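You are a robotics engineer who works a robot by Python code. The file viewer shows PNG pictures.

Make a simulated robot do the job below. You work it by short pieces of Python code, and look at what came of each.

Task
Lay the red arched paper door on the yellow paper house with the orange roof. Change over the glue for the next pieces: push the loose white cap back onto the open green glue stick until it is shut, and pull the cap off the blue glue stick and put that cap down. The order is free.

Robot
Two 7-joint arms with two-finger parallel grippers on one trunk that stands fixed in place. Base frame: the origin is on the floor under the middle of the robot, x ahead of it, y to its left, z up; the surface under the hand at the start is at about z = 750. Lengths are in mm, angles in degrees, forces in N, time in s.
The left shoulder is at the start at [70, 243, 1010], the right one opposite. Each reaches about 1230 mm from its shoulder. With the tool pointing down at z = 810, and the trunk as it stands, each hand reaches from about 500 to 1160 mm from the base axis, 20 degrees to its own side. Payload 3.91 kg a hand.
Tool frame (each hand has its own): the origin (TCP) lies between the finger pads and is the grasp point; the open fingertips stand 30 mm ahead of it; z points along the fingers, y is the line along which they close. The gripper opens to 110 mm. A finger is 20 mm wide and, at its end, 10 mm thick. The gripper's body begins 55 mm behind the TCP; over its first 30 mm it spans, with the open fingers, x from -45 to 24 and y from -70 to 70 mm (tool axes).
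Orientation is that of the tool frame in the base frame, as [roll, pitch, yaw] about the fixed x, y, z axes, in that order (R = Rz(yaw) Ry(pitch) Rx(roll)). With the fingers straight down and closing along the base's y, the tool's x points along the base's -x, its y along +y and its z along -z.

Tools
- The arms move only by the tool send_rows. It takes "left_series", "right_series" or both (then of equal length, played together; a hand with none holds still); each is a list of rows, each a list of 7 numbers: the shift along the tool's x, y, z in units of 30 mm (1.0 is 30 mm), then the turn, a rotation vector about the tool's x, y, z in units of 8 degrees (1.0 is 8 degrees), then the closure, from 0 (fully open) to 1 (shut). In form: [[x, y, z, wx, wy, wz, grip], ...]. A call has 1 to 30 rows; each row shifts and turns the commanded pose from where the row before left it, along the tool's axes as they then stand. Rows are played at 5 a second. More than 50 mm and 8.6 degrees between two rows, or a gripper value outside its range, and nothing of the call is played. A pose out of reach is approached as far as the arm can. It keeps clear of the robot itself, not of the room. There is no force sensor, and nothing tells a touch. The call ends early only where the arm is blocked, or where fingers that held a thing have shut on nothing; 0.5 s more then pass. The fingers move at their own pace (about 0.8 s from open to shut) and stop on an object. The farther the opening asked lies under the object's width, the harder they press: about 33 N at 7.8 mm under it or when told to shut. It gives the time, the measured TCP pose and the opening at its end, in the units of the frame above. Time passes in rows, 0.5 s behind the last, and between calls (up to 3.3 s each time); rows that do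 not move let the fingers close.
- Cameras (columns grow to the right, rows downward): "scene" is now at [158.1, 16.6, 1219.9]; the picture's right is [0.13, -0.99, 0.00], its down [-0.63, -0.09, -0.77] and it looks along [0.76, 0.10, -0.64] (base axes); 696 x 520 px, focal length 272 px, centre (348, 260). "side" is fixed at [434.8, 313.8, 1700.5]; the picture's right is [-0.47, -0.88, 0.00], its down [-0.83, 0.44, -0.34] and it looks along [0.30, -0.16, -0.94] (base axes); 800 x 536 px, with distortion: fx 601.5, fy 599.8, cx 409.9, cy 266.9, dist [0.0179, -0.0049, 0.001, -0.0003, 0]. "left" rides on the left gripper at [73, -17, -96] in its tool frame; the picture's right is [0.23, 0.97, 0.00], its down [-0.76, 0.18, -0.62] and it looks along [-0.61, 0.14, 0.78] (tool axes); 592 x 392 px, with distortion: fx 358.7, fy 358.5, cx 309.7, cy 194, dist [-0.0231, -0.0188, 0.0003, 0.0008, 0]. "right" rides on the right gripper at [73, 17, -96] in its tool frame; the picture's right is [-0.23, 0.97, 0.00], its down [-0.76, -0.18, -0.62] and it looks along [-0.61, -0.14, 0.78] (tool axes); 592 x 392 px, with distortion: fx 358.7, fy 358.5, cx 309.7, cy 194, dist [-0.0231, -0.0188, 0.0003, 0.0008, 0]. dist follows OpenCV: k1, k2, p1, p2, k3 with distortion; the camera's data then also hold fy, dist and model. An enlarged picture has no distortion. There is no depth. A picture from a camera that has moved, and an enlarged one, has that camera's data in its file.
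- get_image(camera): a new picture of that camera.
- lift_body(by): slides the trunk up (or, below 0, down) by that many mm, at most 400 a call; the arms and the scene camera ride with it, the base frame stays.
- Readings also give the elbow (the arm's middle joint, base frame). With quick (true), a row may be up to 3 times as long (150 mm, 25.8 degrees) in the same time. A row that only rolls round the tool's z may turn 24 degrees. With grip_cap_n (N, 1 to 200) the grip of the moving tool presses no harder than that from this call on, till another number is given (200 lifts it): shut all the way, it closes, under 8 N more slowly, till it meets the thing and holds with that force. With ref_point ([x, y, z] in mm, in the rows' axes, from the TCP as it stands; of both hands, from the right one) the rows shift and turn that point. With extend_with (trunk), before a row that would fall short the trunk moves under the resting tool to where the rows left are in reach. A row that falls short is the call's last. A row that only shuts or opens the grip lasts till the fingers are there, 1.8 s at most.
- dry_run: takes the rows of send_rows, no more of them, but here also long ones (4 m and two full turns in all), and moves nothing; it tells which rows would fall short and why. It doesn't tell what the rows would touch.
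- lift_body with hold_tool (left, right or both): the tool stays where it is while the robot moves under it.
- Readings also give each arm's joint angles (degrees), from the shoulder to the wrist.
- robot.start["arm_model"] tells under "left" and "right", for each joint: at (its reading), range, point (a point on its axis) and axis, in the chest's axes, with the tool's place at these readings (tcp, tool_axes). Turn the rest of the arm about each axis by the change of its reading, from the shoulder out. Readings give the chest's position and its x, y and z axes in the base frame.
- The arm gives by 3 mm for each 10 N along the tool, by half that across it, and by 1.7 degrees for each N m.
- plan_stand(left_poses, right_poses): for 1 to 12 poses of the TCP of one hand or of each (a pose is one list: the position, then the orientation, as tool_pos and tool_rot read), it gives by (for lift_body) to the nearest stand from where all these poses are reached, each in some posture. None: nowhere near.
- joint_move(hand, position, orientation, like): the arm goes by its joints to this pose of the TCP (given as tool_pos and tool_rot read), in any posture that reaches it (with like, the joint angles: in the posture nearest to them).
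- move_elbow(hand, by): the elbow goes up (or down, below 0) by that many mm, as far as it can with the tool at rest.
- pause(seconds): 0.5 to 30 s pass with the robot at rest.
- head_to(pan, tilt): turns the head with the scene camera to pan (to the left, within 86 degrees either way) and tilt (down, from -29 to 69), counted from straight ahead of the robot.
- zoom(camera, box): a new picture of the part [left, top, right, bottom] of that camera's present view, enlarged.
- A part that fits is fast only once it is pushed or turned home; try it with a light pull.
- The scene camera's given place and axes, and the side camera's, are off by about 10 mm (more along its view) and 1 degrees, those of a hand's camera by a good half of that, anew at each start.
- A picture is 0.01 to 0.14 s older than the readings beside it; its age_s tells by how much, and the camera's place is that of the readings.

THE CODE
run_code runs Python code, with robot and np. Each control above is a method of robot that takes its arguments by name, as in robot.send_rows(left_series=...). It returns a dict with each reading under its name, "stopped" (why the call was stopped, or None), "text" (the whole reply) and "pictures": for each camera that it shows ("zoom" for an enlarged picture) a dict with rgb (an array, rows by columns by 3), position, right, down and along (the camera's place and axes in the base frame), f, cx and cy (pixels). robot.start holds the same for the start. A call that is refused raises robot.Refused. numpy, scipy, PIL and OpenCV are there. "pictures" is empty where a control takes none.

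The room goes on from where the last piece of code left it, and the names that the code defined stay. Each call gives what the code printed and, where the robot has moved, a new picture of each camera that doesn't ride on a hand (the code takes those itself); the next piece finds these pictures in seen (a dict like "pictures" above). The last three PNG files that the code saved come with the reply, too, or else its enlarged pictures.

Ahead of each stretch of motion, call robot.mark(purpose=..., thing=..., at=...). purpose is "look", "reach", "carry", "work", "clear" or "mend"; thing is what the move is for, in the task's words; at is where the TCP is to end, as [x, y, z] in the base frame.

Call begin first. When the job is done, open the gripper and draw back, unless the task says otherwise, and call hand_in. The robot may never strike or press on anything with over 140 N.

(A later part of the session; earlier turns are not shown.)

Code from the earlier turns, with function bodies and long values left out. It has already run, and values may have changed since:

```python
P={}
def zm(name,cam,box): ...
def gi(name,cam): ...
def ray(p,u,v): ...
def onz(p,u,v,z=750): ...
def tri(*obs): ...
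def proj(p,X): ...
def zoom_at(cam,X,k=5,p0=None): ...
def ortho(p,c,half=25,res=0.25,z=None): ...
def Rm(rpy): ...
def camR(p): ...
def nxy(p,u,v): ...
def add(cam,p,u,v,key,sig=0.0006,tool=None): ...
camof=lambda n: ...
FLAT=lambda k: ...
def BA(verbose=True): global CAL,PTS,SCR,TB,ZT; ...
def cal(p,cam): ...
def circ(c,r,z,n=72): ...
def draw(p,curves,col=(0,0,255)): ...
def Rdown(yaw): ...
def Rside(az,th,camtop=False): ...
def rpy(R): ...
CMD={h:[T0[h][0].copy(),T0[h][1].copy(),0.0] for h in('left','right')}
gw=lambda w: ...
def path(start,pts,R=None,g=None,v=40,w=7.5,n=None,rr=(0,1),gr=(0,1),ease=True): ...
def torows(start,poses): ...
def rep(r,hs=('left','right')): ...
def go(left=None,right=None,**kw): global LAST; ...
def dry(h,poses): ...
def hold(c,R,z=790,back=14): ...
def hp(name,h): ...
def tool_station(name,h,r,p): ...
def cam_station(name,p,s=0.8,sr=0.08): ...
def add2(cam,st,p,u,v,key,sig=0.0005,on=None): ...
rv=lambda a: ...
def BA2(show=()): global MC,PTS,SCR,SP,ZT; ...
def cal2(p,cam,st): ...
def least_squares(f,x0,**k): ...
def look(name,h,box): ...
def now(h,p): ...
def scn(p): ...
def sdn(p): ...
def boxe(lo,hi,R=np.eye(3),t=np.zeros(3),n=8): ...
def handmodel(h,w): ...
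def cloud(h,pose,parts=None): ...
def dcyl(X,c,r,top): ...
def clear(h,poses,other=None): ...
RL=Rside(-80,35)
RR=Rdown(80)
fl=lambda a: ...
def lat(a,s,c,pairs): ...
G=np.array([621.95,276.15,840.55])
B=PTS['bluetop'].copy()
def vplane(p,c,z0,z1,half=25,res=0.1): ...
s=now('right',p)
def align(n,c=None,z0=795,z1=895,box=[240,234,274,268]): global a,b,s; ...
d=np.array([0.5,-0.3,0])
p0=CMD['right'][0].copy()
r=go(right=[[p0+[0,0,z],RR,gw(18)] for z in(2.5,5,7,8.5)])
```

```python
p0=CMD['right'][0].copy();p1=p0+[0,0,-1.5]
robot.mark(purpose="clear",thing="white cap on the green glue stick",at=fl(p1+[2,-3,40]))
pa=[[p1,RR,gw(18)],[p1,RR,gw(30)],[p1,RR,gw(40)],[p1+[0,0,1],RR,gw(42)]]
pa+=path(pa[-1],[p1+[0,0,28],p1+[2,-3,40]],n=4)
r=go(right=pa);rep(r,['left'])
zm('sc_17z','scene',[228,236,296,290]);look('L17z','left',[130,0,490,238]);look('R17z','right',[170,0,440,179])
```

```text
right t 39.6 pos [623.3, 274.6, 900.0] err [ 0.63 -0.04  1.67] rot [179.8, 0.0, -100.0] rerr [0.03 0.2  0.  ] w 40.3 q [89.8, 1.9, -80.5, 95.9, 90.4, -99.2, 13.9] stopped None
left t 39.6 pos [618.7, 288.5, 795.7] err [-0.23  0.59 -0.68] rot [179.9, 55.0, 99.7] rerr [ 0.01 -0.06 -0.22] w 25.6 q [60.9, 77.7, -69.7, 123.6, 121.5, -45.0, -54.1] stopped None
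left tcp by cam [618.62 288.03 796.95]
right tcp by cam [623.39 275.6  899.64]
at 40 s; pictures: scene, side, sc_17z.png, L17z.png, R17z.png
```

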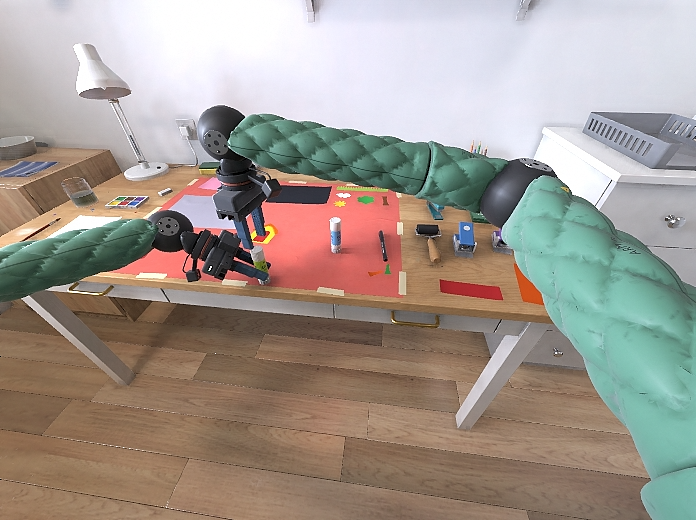

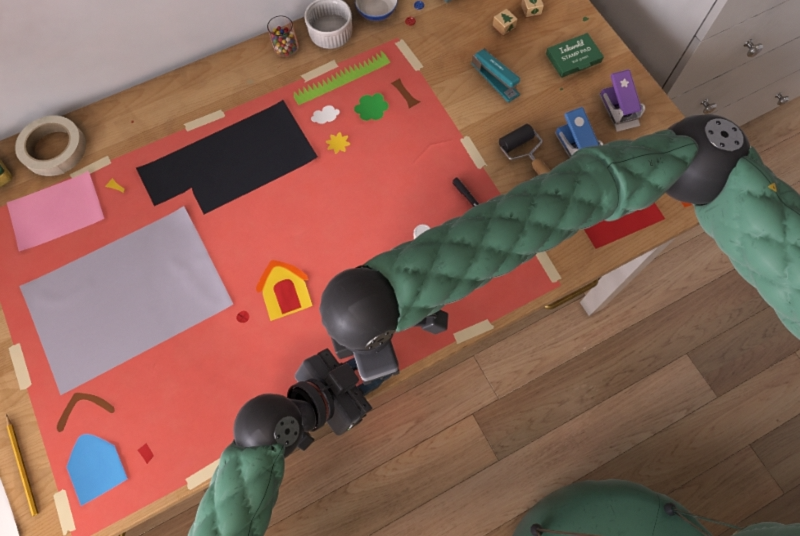

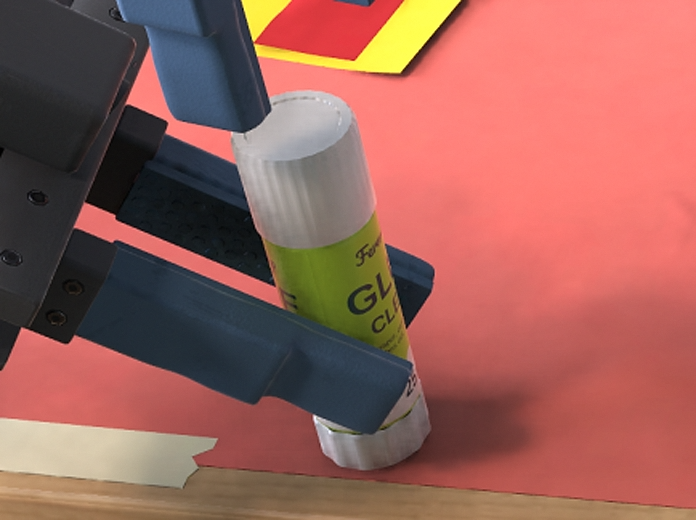

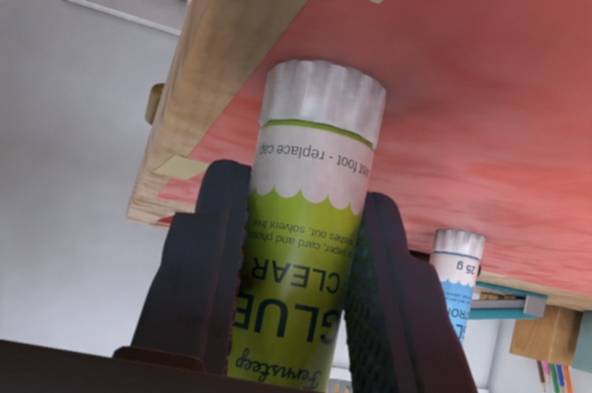

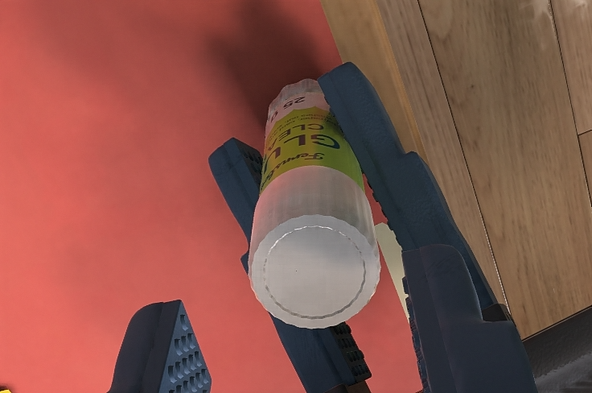

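```python
sl=now('left',P['L17z']);sr=now('right',P['R17z']);CMD['left'][0]=sl[0].copy();CMD['right'][0]=sr[0].copy()
p0=sl[0];rel=[[p0,RL,gw(w)] for w in(25,31,42)]
rel+=path(rel[-1],[p0-RL[:,2]*40,p0-RL[:,2]*62+[1,2,-3]],g=gw(52),n=6,gr=(0,.3))
preB=hold(B,RL,788,58)
pl_=path(rel[-1],[[620,385,840],[760,380,850],hold(B,RL,788,120),preB],v=36)
pr_=path(CMD['right'],[[660,235,912],[B[0]-10,B[1]+10,915],[B[0],B[1],891]],g=gw(46),n=len(pl_)-3)
clear('left',rel,CMD['right']);print()
for i,p in enumerate(pl_): clear('left',[p],pr_[min(i,len(pr_)-1)])
print();clear('right',pr_)
dry('left',[(p,R) for p,R,g in rel+pl_]);
```

```text
[618.66 288.26 796.33] table 22 green -2 blue 169 other 13
[618.66 288.26 796.33] table 22 green 1 blue 168 other 13
[618.66 288.26 796.33] table 22 green 6 blue 165 other 13
[618.08 291.57 798.67] table 24 green 7 blue 168 other 15
[616.4  301.45 805.5 ] table 31 green 10 blue 175 other 25
[614.44 313.64 813.55] table 39 green 12 blue 187 other 37
[612.6  326.1  821.22] table 47 green 19 blue 198 other 48
[611.25 336.64 827.06] table 52 green 27 blue 208 other 49
[610.84 340.28 828.89] table 54 green 29 blue 211 other 50

[612.32 344.76 830.05] table 55 green 32 blue 215 other 55
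[621.76 355.11 833.38] table 59 green 35 blue 220 other 69
[644.5  361.43 837.94] table 63 green 36 blue 217 other 90
[676.34 354.19 842.51] table 68 green 32 blue 202 other 103
[704.23 333.55 845.5 ] table 71 green 38 blue 177 other 106
[724.55 305.18 846.61] table 72 green 52 blue 146 other 102
[738.12 272.96 845.76] table 71 green 53 blue 114 other 92
[746.48 239.13 842.71] table 68 green 45 blue 79 other 72
[751.04 206.69 837.04] table 62 green 47 blue 48 other 49
[753.24 183.5  830.1 ] table 55 green 49 blue 29 other 40
[754.67 170.4  823.88] table 49 green 51 blue 20 other 38
[755.29 166.35 821.27] table 47 green 52 blue 17 other 38

[627.49 270.55 901.09] table 122 green 21 blue 157 
[639.98 256.76 904.02] table 125 green 24 blue 139 
[660.51 233.95 907.09] table 128 green 30 blue 110 
[683.12 208.73 908.8 ] table 129 green 53 blue 78 
[705.75 183.46 908.91] table 130 green 83 blue 49 
[728.35 158.25 907.04] table 128 green 114 blue 28 
[748.73 135.63 902.27] table 123 green 143 blue 22 
[760.51 122.74 895.41] table 116 green 157 blue 16 
[763.54 119.56 891.  ] table 112 green 157 blue 14 
every row is in reach
at 40 s; pictures: scene, side
```

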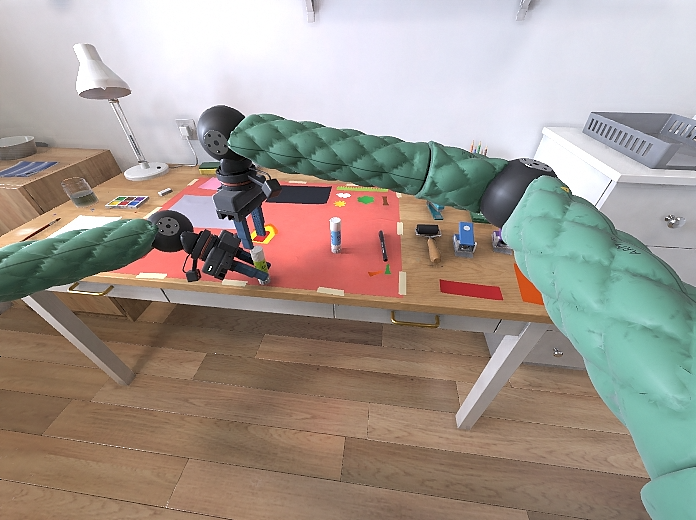

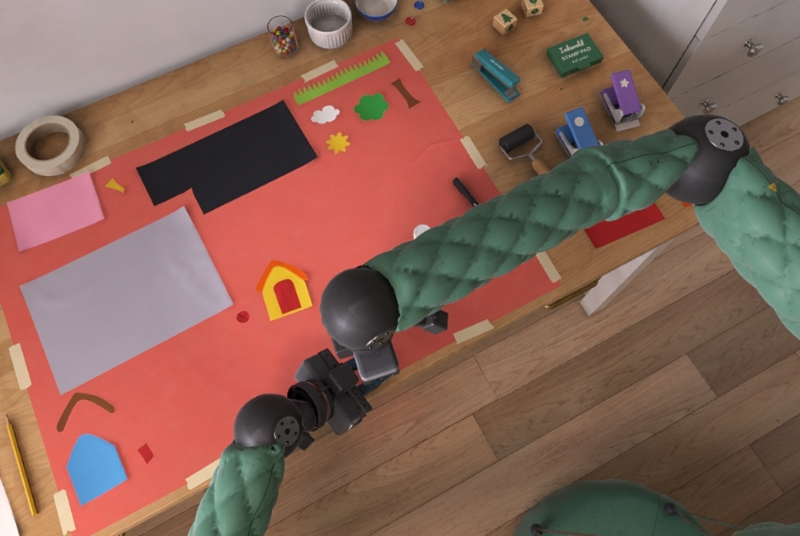

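```python
robot.mark(purpose="clear",thing="green glue stick",at=fl(rel[-1][0]))
r=go(left=rel)
if not r['stopped']:
    robot.mark(purpose="reach",thing="blue glue stick",at=fl(hold(B,RL,788)))
    r=go(left=pl_,right=pr_)
look('L18z','left',[130,0,490,238]);look('R18z','right',[170,0,440,179]);zm('sc_18z','scene',[235,190,375,295])
```

```text
left t 42.3 pos [611.0, 339.4, 830.1] err [ 0.16 -0.88  1.21] rot [-179.8, 55.2, 100.0] rerr [-0.22  0.08 -0.16] w 52.5 q [60.6, 82.6, -66.3, 122.4, 128.4, -49.5, -59.1] stopped None
left t 45.1 pos [756.7, 165.1, 822.5] err [ 1.41 -1.25  1.23] rot [-179.7, 55.2, 100.0] rerr [-0.23  0.13 -0.25] w 52.5 q [69.7, 57.4, -72.2, 110.0, 112.8, -47.7, -41.7] stopped None
right t 45.1 pos [762.1, 119.0, 893.1] err [-1.44 -0.56  2.1 ] rot [-179.9, 0.3, -99.8] rerr [ 0.28 -0.15  0.2 ] w 46.5 q [89.2, 15.9, -80.3, 92.7, 88.9, -99.1, -3.6] stopped None
left tcp by cam [756.08 164.03 822.51]
right tcp by cam [762.63 118.71 891.31]
at 45 s; pictures: scene, side, L18z.png, R18z.png, sc_18z.png
```

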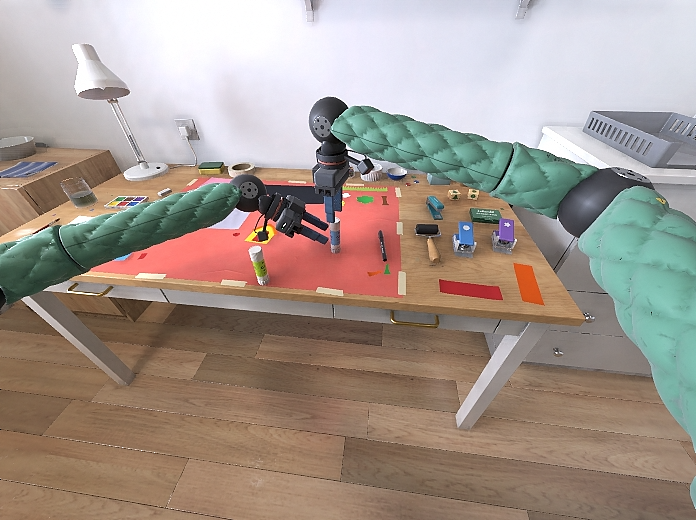

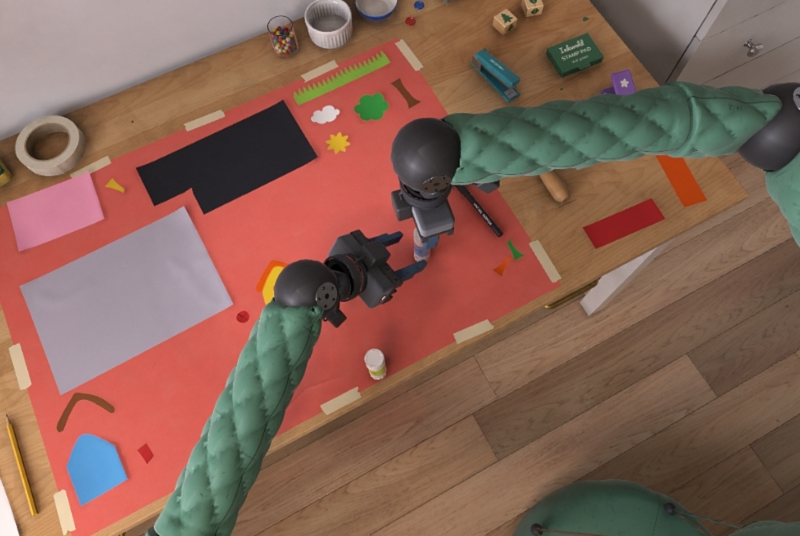

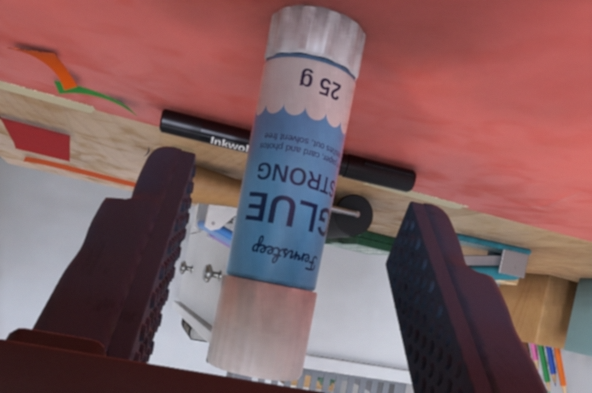

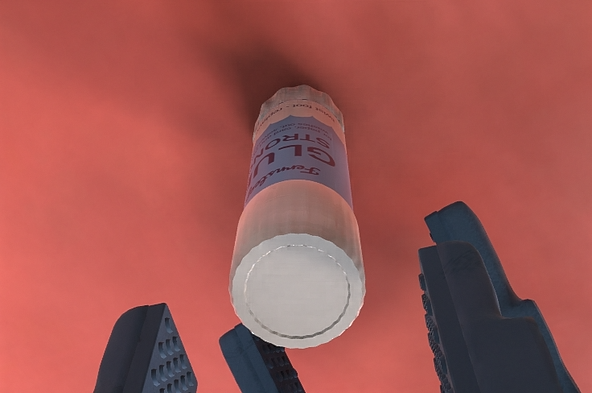

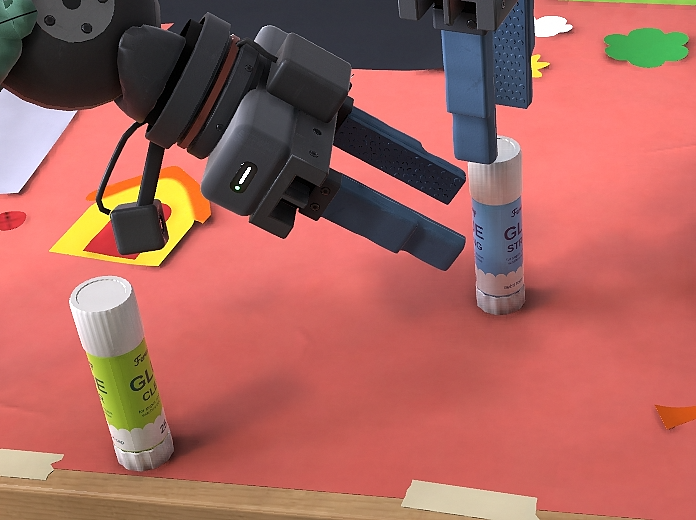

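```python
sl=now('left',P['L18z']);sr=now('right',P['R18z'])
X=lat(cal2(P['L18z'],'left',sl),sl,B,[((260,85),(354,101)),((229,262),(320,278))]);dy=np.mean([(sl[1].T@(x-sl[0]))[1] for x in X])
Xr=onz(cal2(P['R18z'],'right',sr),297,290.5,849.2);print(dy,Xr,sr[1].T@(Xr-sr[0]))
CMD['left'][0]=sl[0].copy();CMD['left'][1]=sl[1];CMD['right'][0]=sr[0].copy();CMD['right'][1]=sr[1]
tl=hold(np.mean(X,0),RL,788);tr=np.r_[Xr[:2],858.5];print(tl,tr)
if abs(dy)<4 and np.linalg.norm(Xr[:2]-B[:2])<4:
    robot.mark(purpose="reach",thing="blue glue stick and its cap",at=fl(tl))
    r=go(left=path(CMD['left'],[tl],RL,g=gw(40),n=5),right=path(CMD['right'],[tr+[0,0,18],tr],RR,g=gw(41),n=5))
    look('L19z','left',[130,0,490,238]);look('R19z','right',[200,70,420,216]);zm('sc_19z','scene',[280,195,365,260])
```

```text
[762.73 119.42 769.45] tool [17.56 -1.24 67.7 ] dia 26.974029958172647
[763.15 119.49 820.41] tool [-24.29  -0.97  38.61] dia 26.58071422117814
-1.1019714223797308 [763.58 119.55 849.2 ] [-0.67 -1.01 43.01]
[760.95 130.75 796.03] [763.58 119.55 858.5 ]
left t 46.8 pos [760.3, 132.9, 796.4] err [-0.65  2.15  0.37] rot [179.8, 55.2, 100.1] rerr [-0.18 -0.15  0.26] w 40.9 q [68.6, 54.3, -73.6, 109.5, 108.5, -45.1, -39.0] stopped None
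right t 46.8 pos [763.9, 120.1, 858.2] err [ 0.32  0.55 -0.3 ] rot [-179.9, -0.3, -100.2] rerr [-0.31 -0.05 -0.2 ] w 40.1 q [87.2, 15.7, -81.4, 92.3, 87.0, -97.9, -3.7] stopped None
left tcp by cam [760.39 131.16 795.59]
right tcp by cam [764.23 120.61 858.05]
at 47 s; pictures: scene, side, L19z.png, R19z.png, sc_19z.png
```

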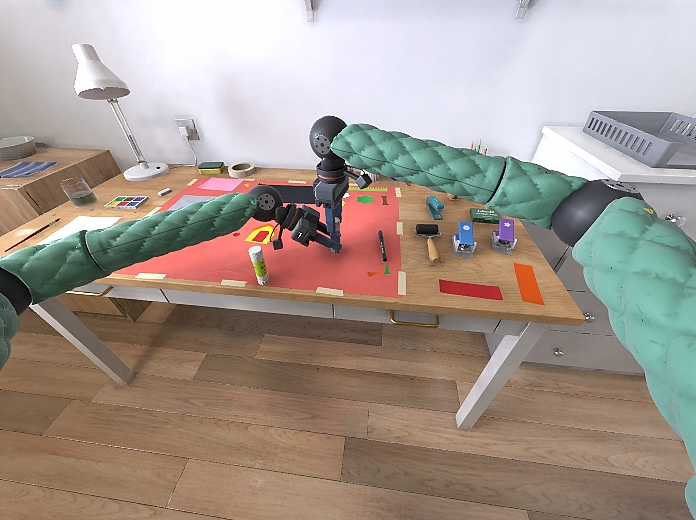

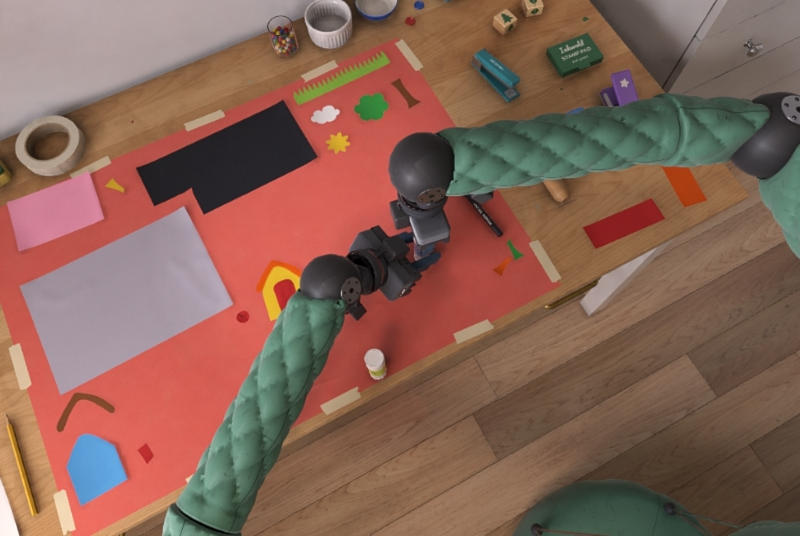

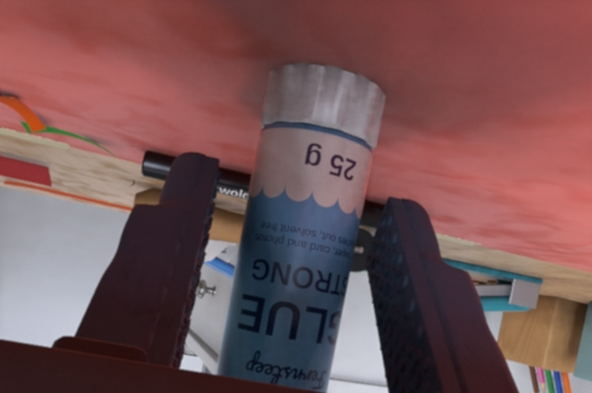

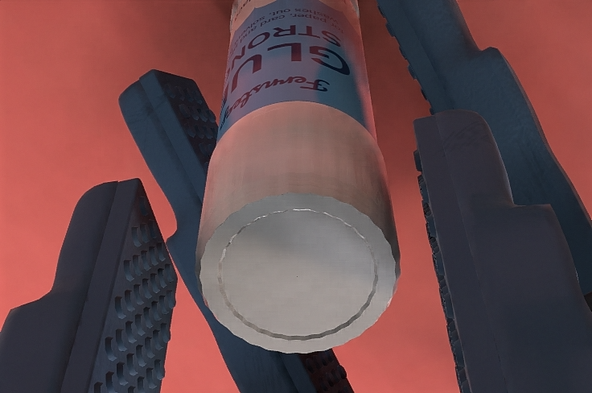

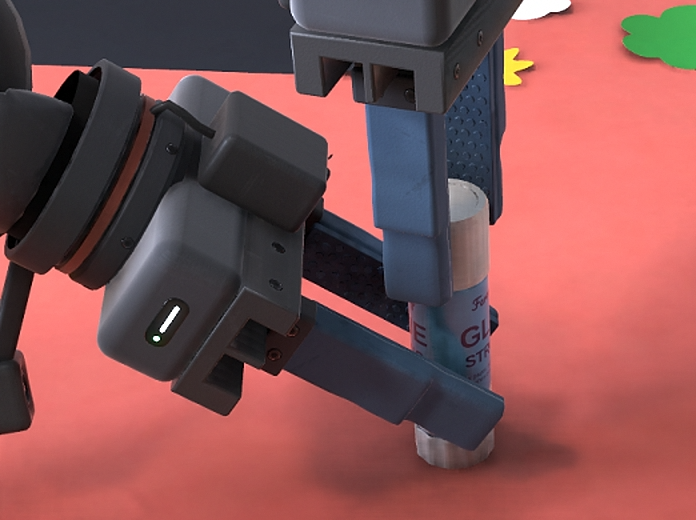

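```python
sl=now('left',P['L19z']);sr=now('right',P['R19z']);CMD['left'][0]=sl[0].copy();CMD['right'][0]=sr[0].copy()
tr=sr[0]+RR[:,1]*1.3
r=go(left=[[sl[0],RL,gw(w)] for w in(33,27,21,16,16)],right=[[tr,RR,gw(w)] for w in(41,35,29,23,17)],grip_cap_n=200)
if 24<r['left_width']<28 and 26<r['right_width']<30:
    robot.mark(purpose="work",thing="cap of the blue glue stick",at=fl(tr+[0,0,32]))
    r=go(right=[[tr+[0,0,z],RR,gw(17)] for z in(2,4.5,7,10,13,17,22,27,32)]);rep(r,['left'])
look('L20z','left',[130,0,490,238]);look('R20z','right',[200,10,440,200]);zm('sc_20z','scene',[280,195,365,260])
```

```text
left t 48.3 pos [760.5, 133.3, 796.0] err [0.16 1.27 0.01] rot [179.3, 54.8, 99.9] rerr [ 0.27 -0.36  0.47] w 25.6 q [68.7, 54.3, -73.7, 109.5, 108.1, -45.2, -38.9] stopped None
right t 48.3 pos [762.2, 120.8, 858.8] err [-0.59  0.22  0.68] rot [179.9, -0.5, -100.1] rerr [-0.47  0.19 -0.1 ] w 27.8 q [87.2, 15.6, -81.4, 92.4, 87.1, -98.1, -3.5] stopped None
right t 50.5 pos [765.2, 121.1, 890.8] err [2.41 0.52 0.68] rot [179.9, -0.5, -100.1] rerr [-0.47  0.19 -0.1 ] w 27.7 q [89.3, 15.3, -80.6, 91.7, 89.1, -99.4, -3.6] stopped None
left t 50.5 pos [760.4, 133.1, 796.4] err [0.06 1.07 0.41] rot [179.3, 54.8, 99.7] rerr [ 0.27 -0.36  0.27] w 25.6 q [68.8, 54.3, -73.7, 109.6, 108.0, -45.2, -38.8] stopped None
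left tcp by cam [761.99 131.53 796.84]
right tcp by cam [764.23 122.79 889.34]
at 51 s; pictures: scene, side, L20z.png, R20z.png, sc_20z.png
```

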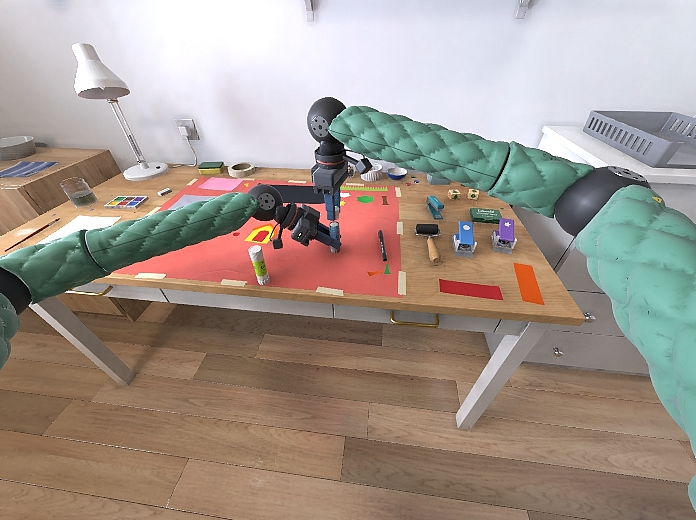

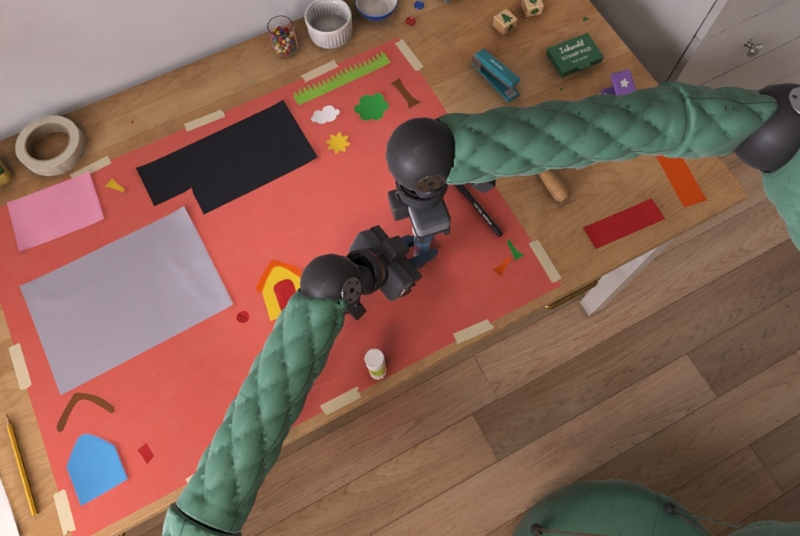

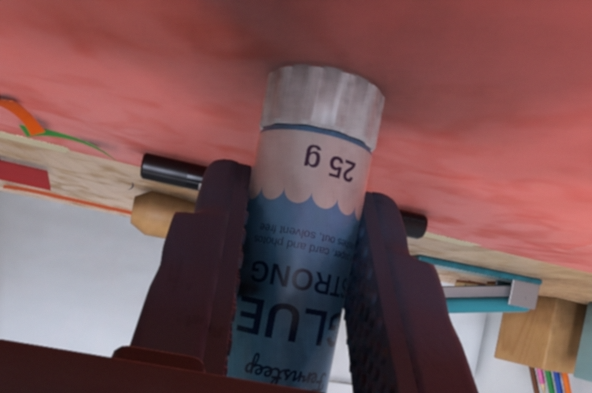

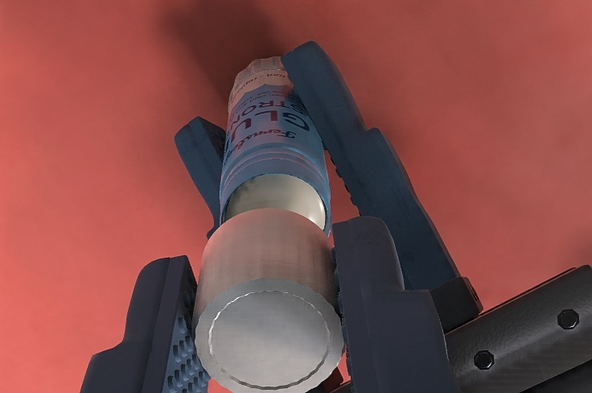

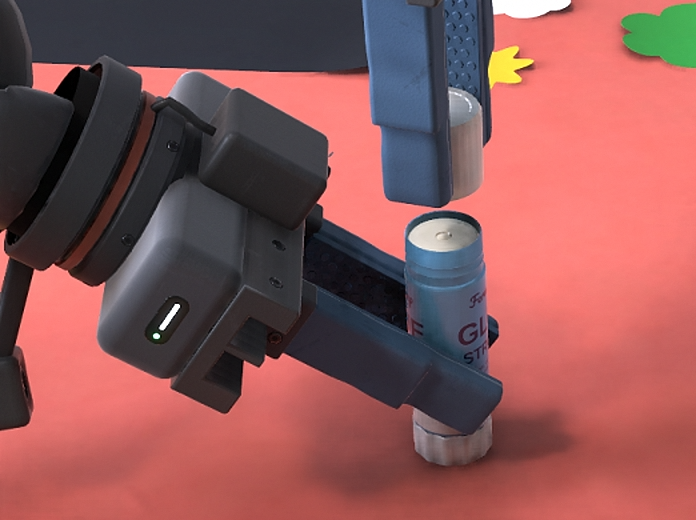

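```python
sr=now('right',P['R20z']);CMD['right'][0]=sr[0].copy();CMD['right'][1]=sr[1];PD=np.array([850,38,784.6])
pa=path(CMD['right'],[[805,82,905],[850,38,900],[850,38,840],PD+[0,0,4]],RR,v=32)
pa+=[[PD+[0,0,2],RR,gw(17)],[PD+[0,0,1],RR,gw(17)]]
cl=[dcyl(cloud('right',p),B,14,838) for p in pa];print(np.array(cl))
if min(cl)>18:
    robot.mark(purpose="carry",thing="cap of the blue glue stick",at=fl(PD))
    r=go(right=pa)
    look('R21z','right',[200,40,420,216]);zm('sc_21z','scene',[345,205,400,246])
```

```text
[23.4  26.63 30.54 47.2  65.77 64.07 43.44 34.83 33.4  33.12 33.03]
right t 53.0 pos [848.8, 36.9, 784.3] err [-1.2 -1.1 -1.3] rot [-179.9, 0.1, -100.2] rerr [ 0.08 -0.12 -0.2 ] w 27.7 q [83.9, 20.7, -83.9, 85.3, 83.4, -92.9, -15.8] stopped None
right tcp by cam [847.95  35.57 783.56]
at 53 s; pictures: scene, side, R21z.png, sc_21z.png
```

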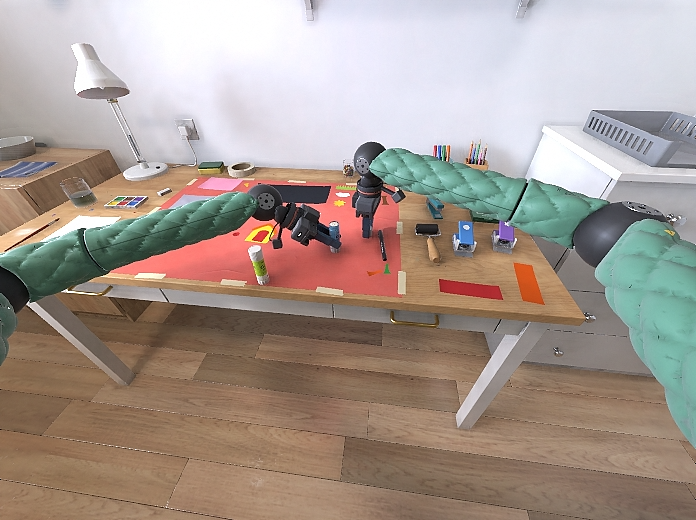

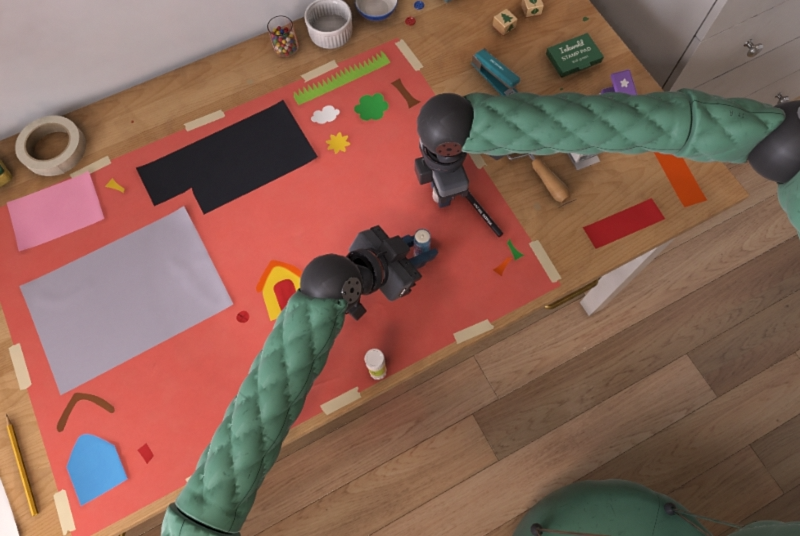

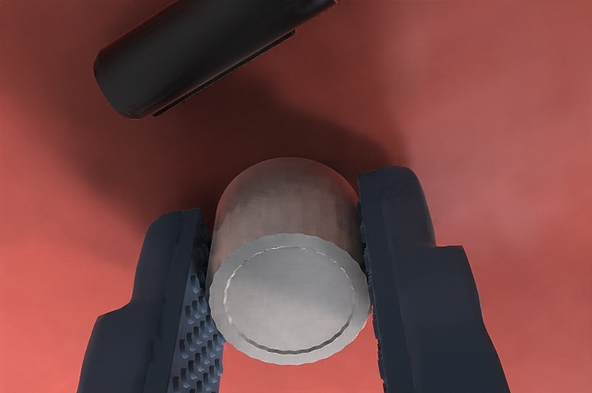

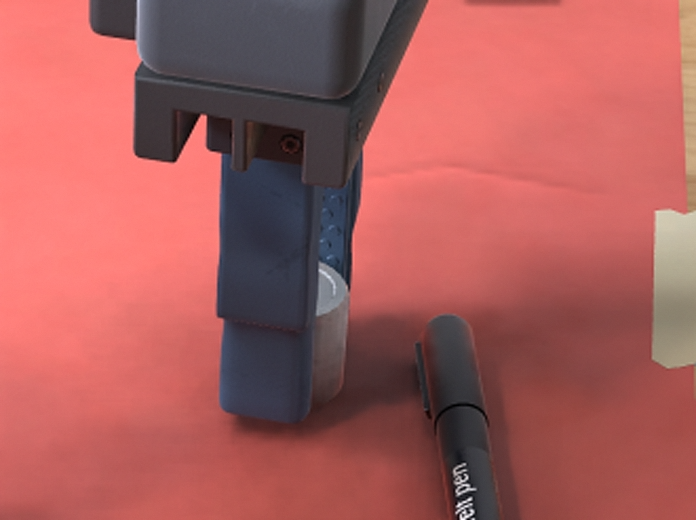

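```python
sr=now('right',P['R21z']);CMD['right'][0]=sr[0].copy();p0=sr[0].copy();q0=CMD['left'][0].copy()
pr_=[[p0,RR,gw(w)] for w in(26,33,42)];pr_+=path(pr_[-1],[p0+[0,0,80],p0+[0,-25,150]],g=0,n=9,gr=(.25,1))
pl_=[[q0,RL,gw(w)] for w in(25,31,42)];pl_+=path(pl_[-1],[q0-RL[:,2]*70,q0-RL[:,2]*115+[0,0,70]],g=0,n=9,gr=(0,1))
clear('left',pl_);clear('right',pr_)
ok=min(dcyl(cloud('left',p),G,14,850) for p in pl_)>25 and min(dcyl(cloud('right',p),B,14,838) for p in pr_)>25
if ok:
    robot.mark(purpose="clear",thing="blue glue stick and its cap",at=fl(pr_[-1][0]))
    r=go(left=pl_,right=pr_)
    zm('sc_22z','scene',[232,195,402,295]);zm('sd_22z','side',[240,170,500,400]);zm('sc_22g','scene',[236,218,300,290])
```

```text
[760.34 132.03 795.99] table 21 green 59 blue -2 
[760.34 132.03 795.99] table 21 green 59 blue 1 
[760.34 132.03 795.99] table 21 green 59 blue 6 
[759.65 135.97 798.88] table 24 green 59 blue 7 
[757.65 147.29 808.19] table 33 green 57 blue 10 
[754.67 164.22 825.23] table 51 green 53 blue 19 
[751.77 180.63 846.  ] table 71 green 56 blue 33 
[749.25 194.96 868.3 ] table 94 green 62 blue 48 
[747.04 207.47 891.7 ] table 117 green 71 blue 69 
[745.28 217.48 913.68] table 139 green 84 blue 89 
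[744.3  223.04 927.36] table 153 green 94 blue 102 
[743.99 224.8  931.96] table 157 green 98 blue 106 
[848.38  36.24 783.93] table 5 green 243 blue 33 
[848.38  36.24 783.93] table 5 green 243 blue 33 
[848.38  36.24 783.93] table 5 green 243 blue 33 
[848.38  36.22 788.42] table 9 green 243 blue 33 
[848.38  35.92 801.89] table 23 green 244 blue 34 
[848.38  34.62 823.91] table 45 green 246 blue 44 
[848.38  32.01 848.02] table 69 green 252 blue 64 
[848.38  28.1  871.96] table 93 green 261 blue 68 
[848.38  22.85 895.64] table 116 green 272 blue 70 
[848.38  16.91 916.88] table 138 green 279 blue 80 
[848.38  12.72 929.69] table 150 green 281 blue 89 
[848.38  11.24 933.93] table 155 green 282 blue 92 
left t 56.5 pos [744.2, 223.4, 932.0] err [ 0.21 -1.4   0.04] rot [179.1, 54.9, 99.8] rerr [ 0.19 -0.49  0.54] w 108.0 q [74.9, 62.6, -66.6, 111.3, 118.4, -55.7, -39.9] stopped None
right t 56.5 pos [849.3, 12.3, 934.6] err [0.92 1.06 0.67] rot [179.9, 0.1, -99.9] rerr [0.12 0.08 0.1 ] w 109.9 q [91.5, 22.0, -78.6, 85.0, 90.0, -101.5, -16.8] stopped None
at 56 s; pictures: scene, side, sc_22z.png, sd_22z.png, sc_22g.png
```

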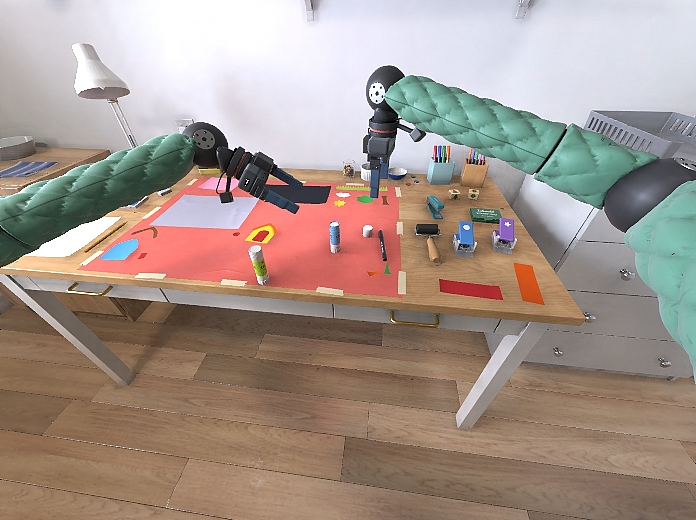

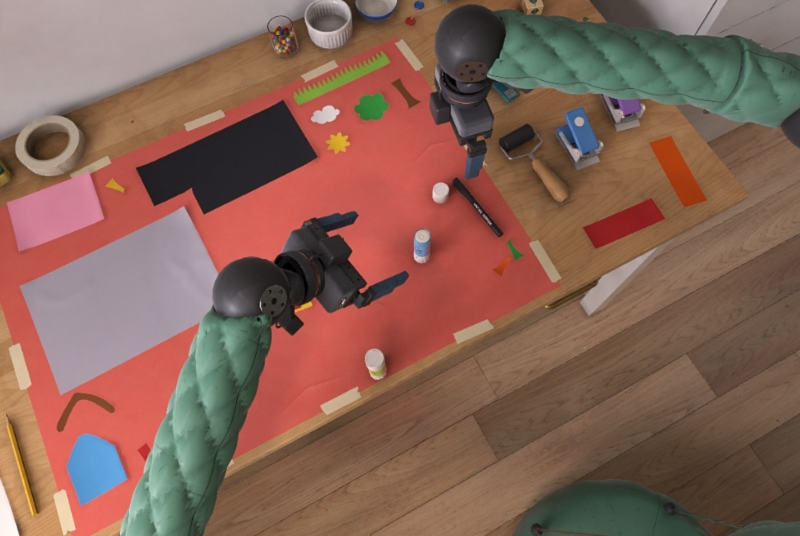

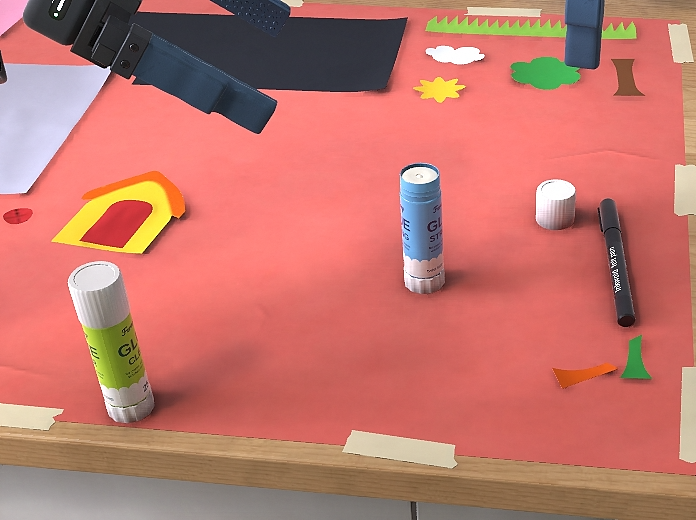

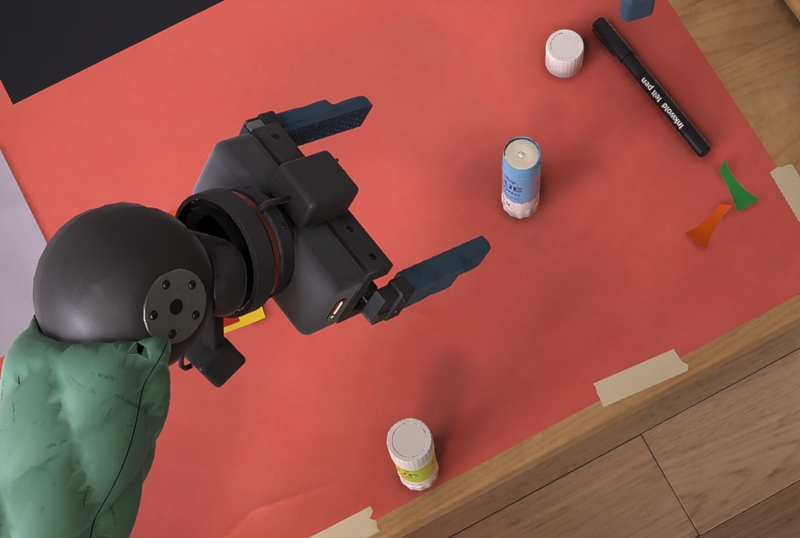

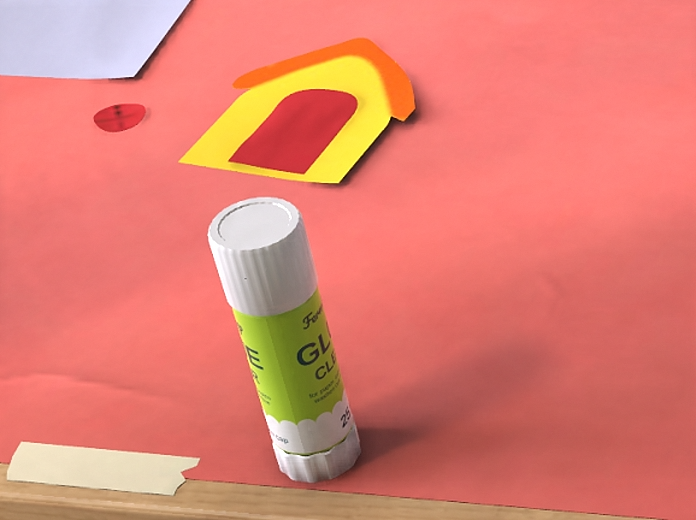

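```python
print(tri((scn(P['sc_22g']),254.5,223.5),(sdn(P['sd_22z']),410,439.5)),'blue when shut',PTS['bluetop'])
```

```text
(array([621.77, 276.34, 849.12]), [0.1, 0.1]) blue when shut [763.54 119.56 848.92]
at 56 s; pictures: none, as the robot has not moved
```

Request:
hand_in()

```text
Handed in.
```

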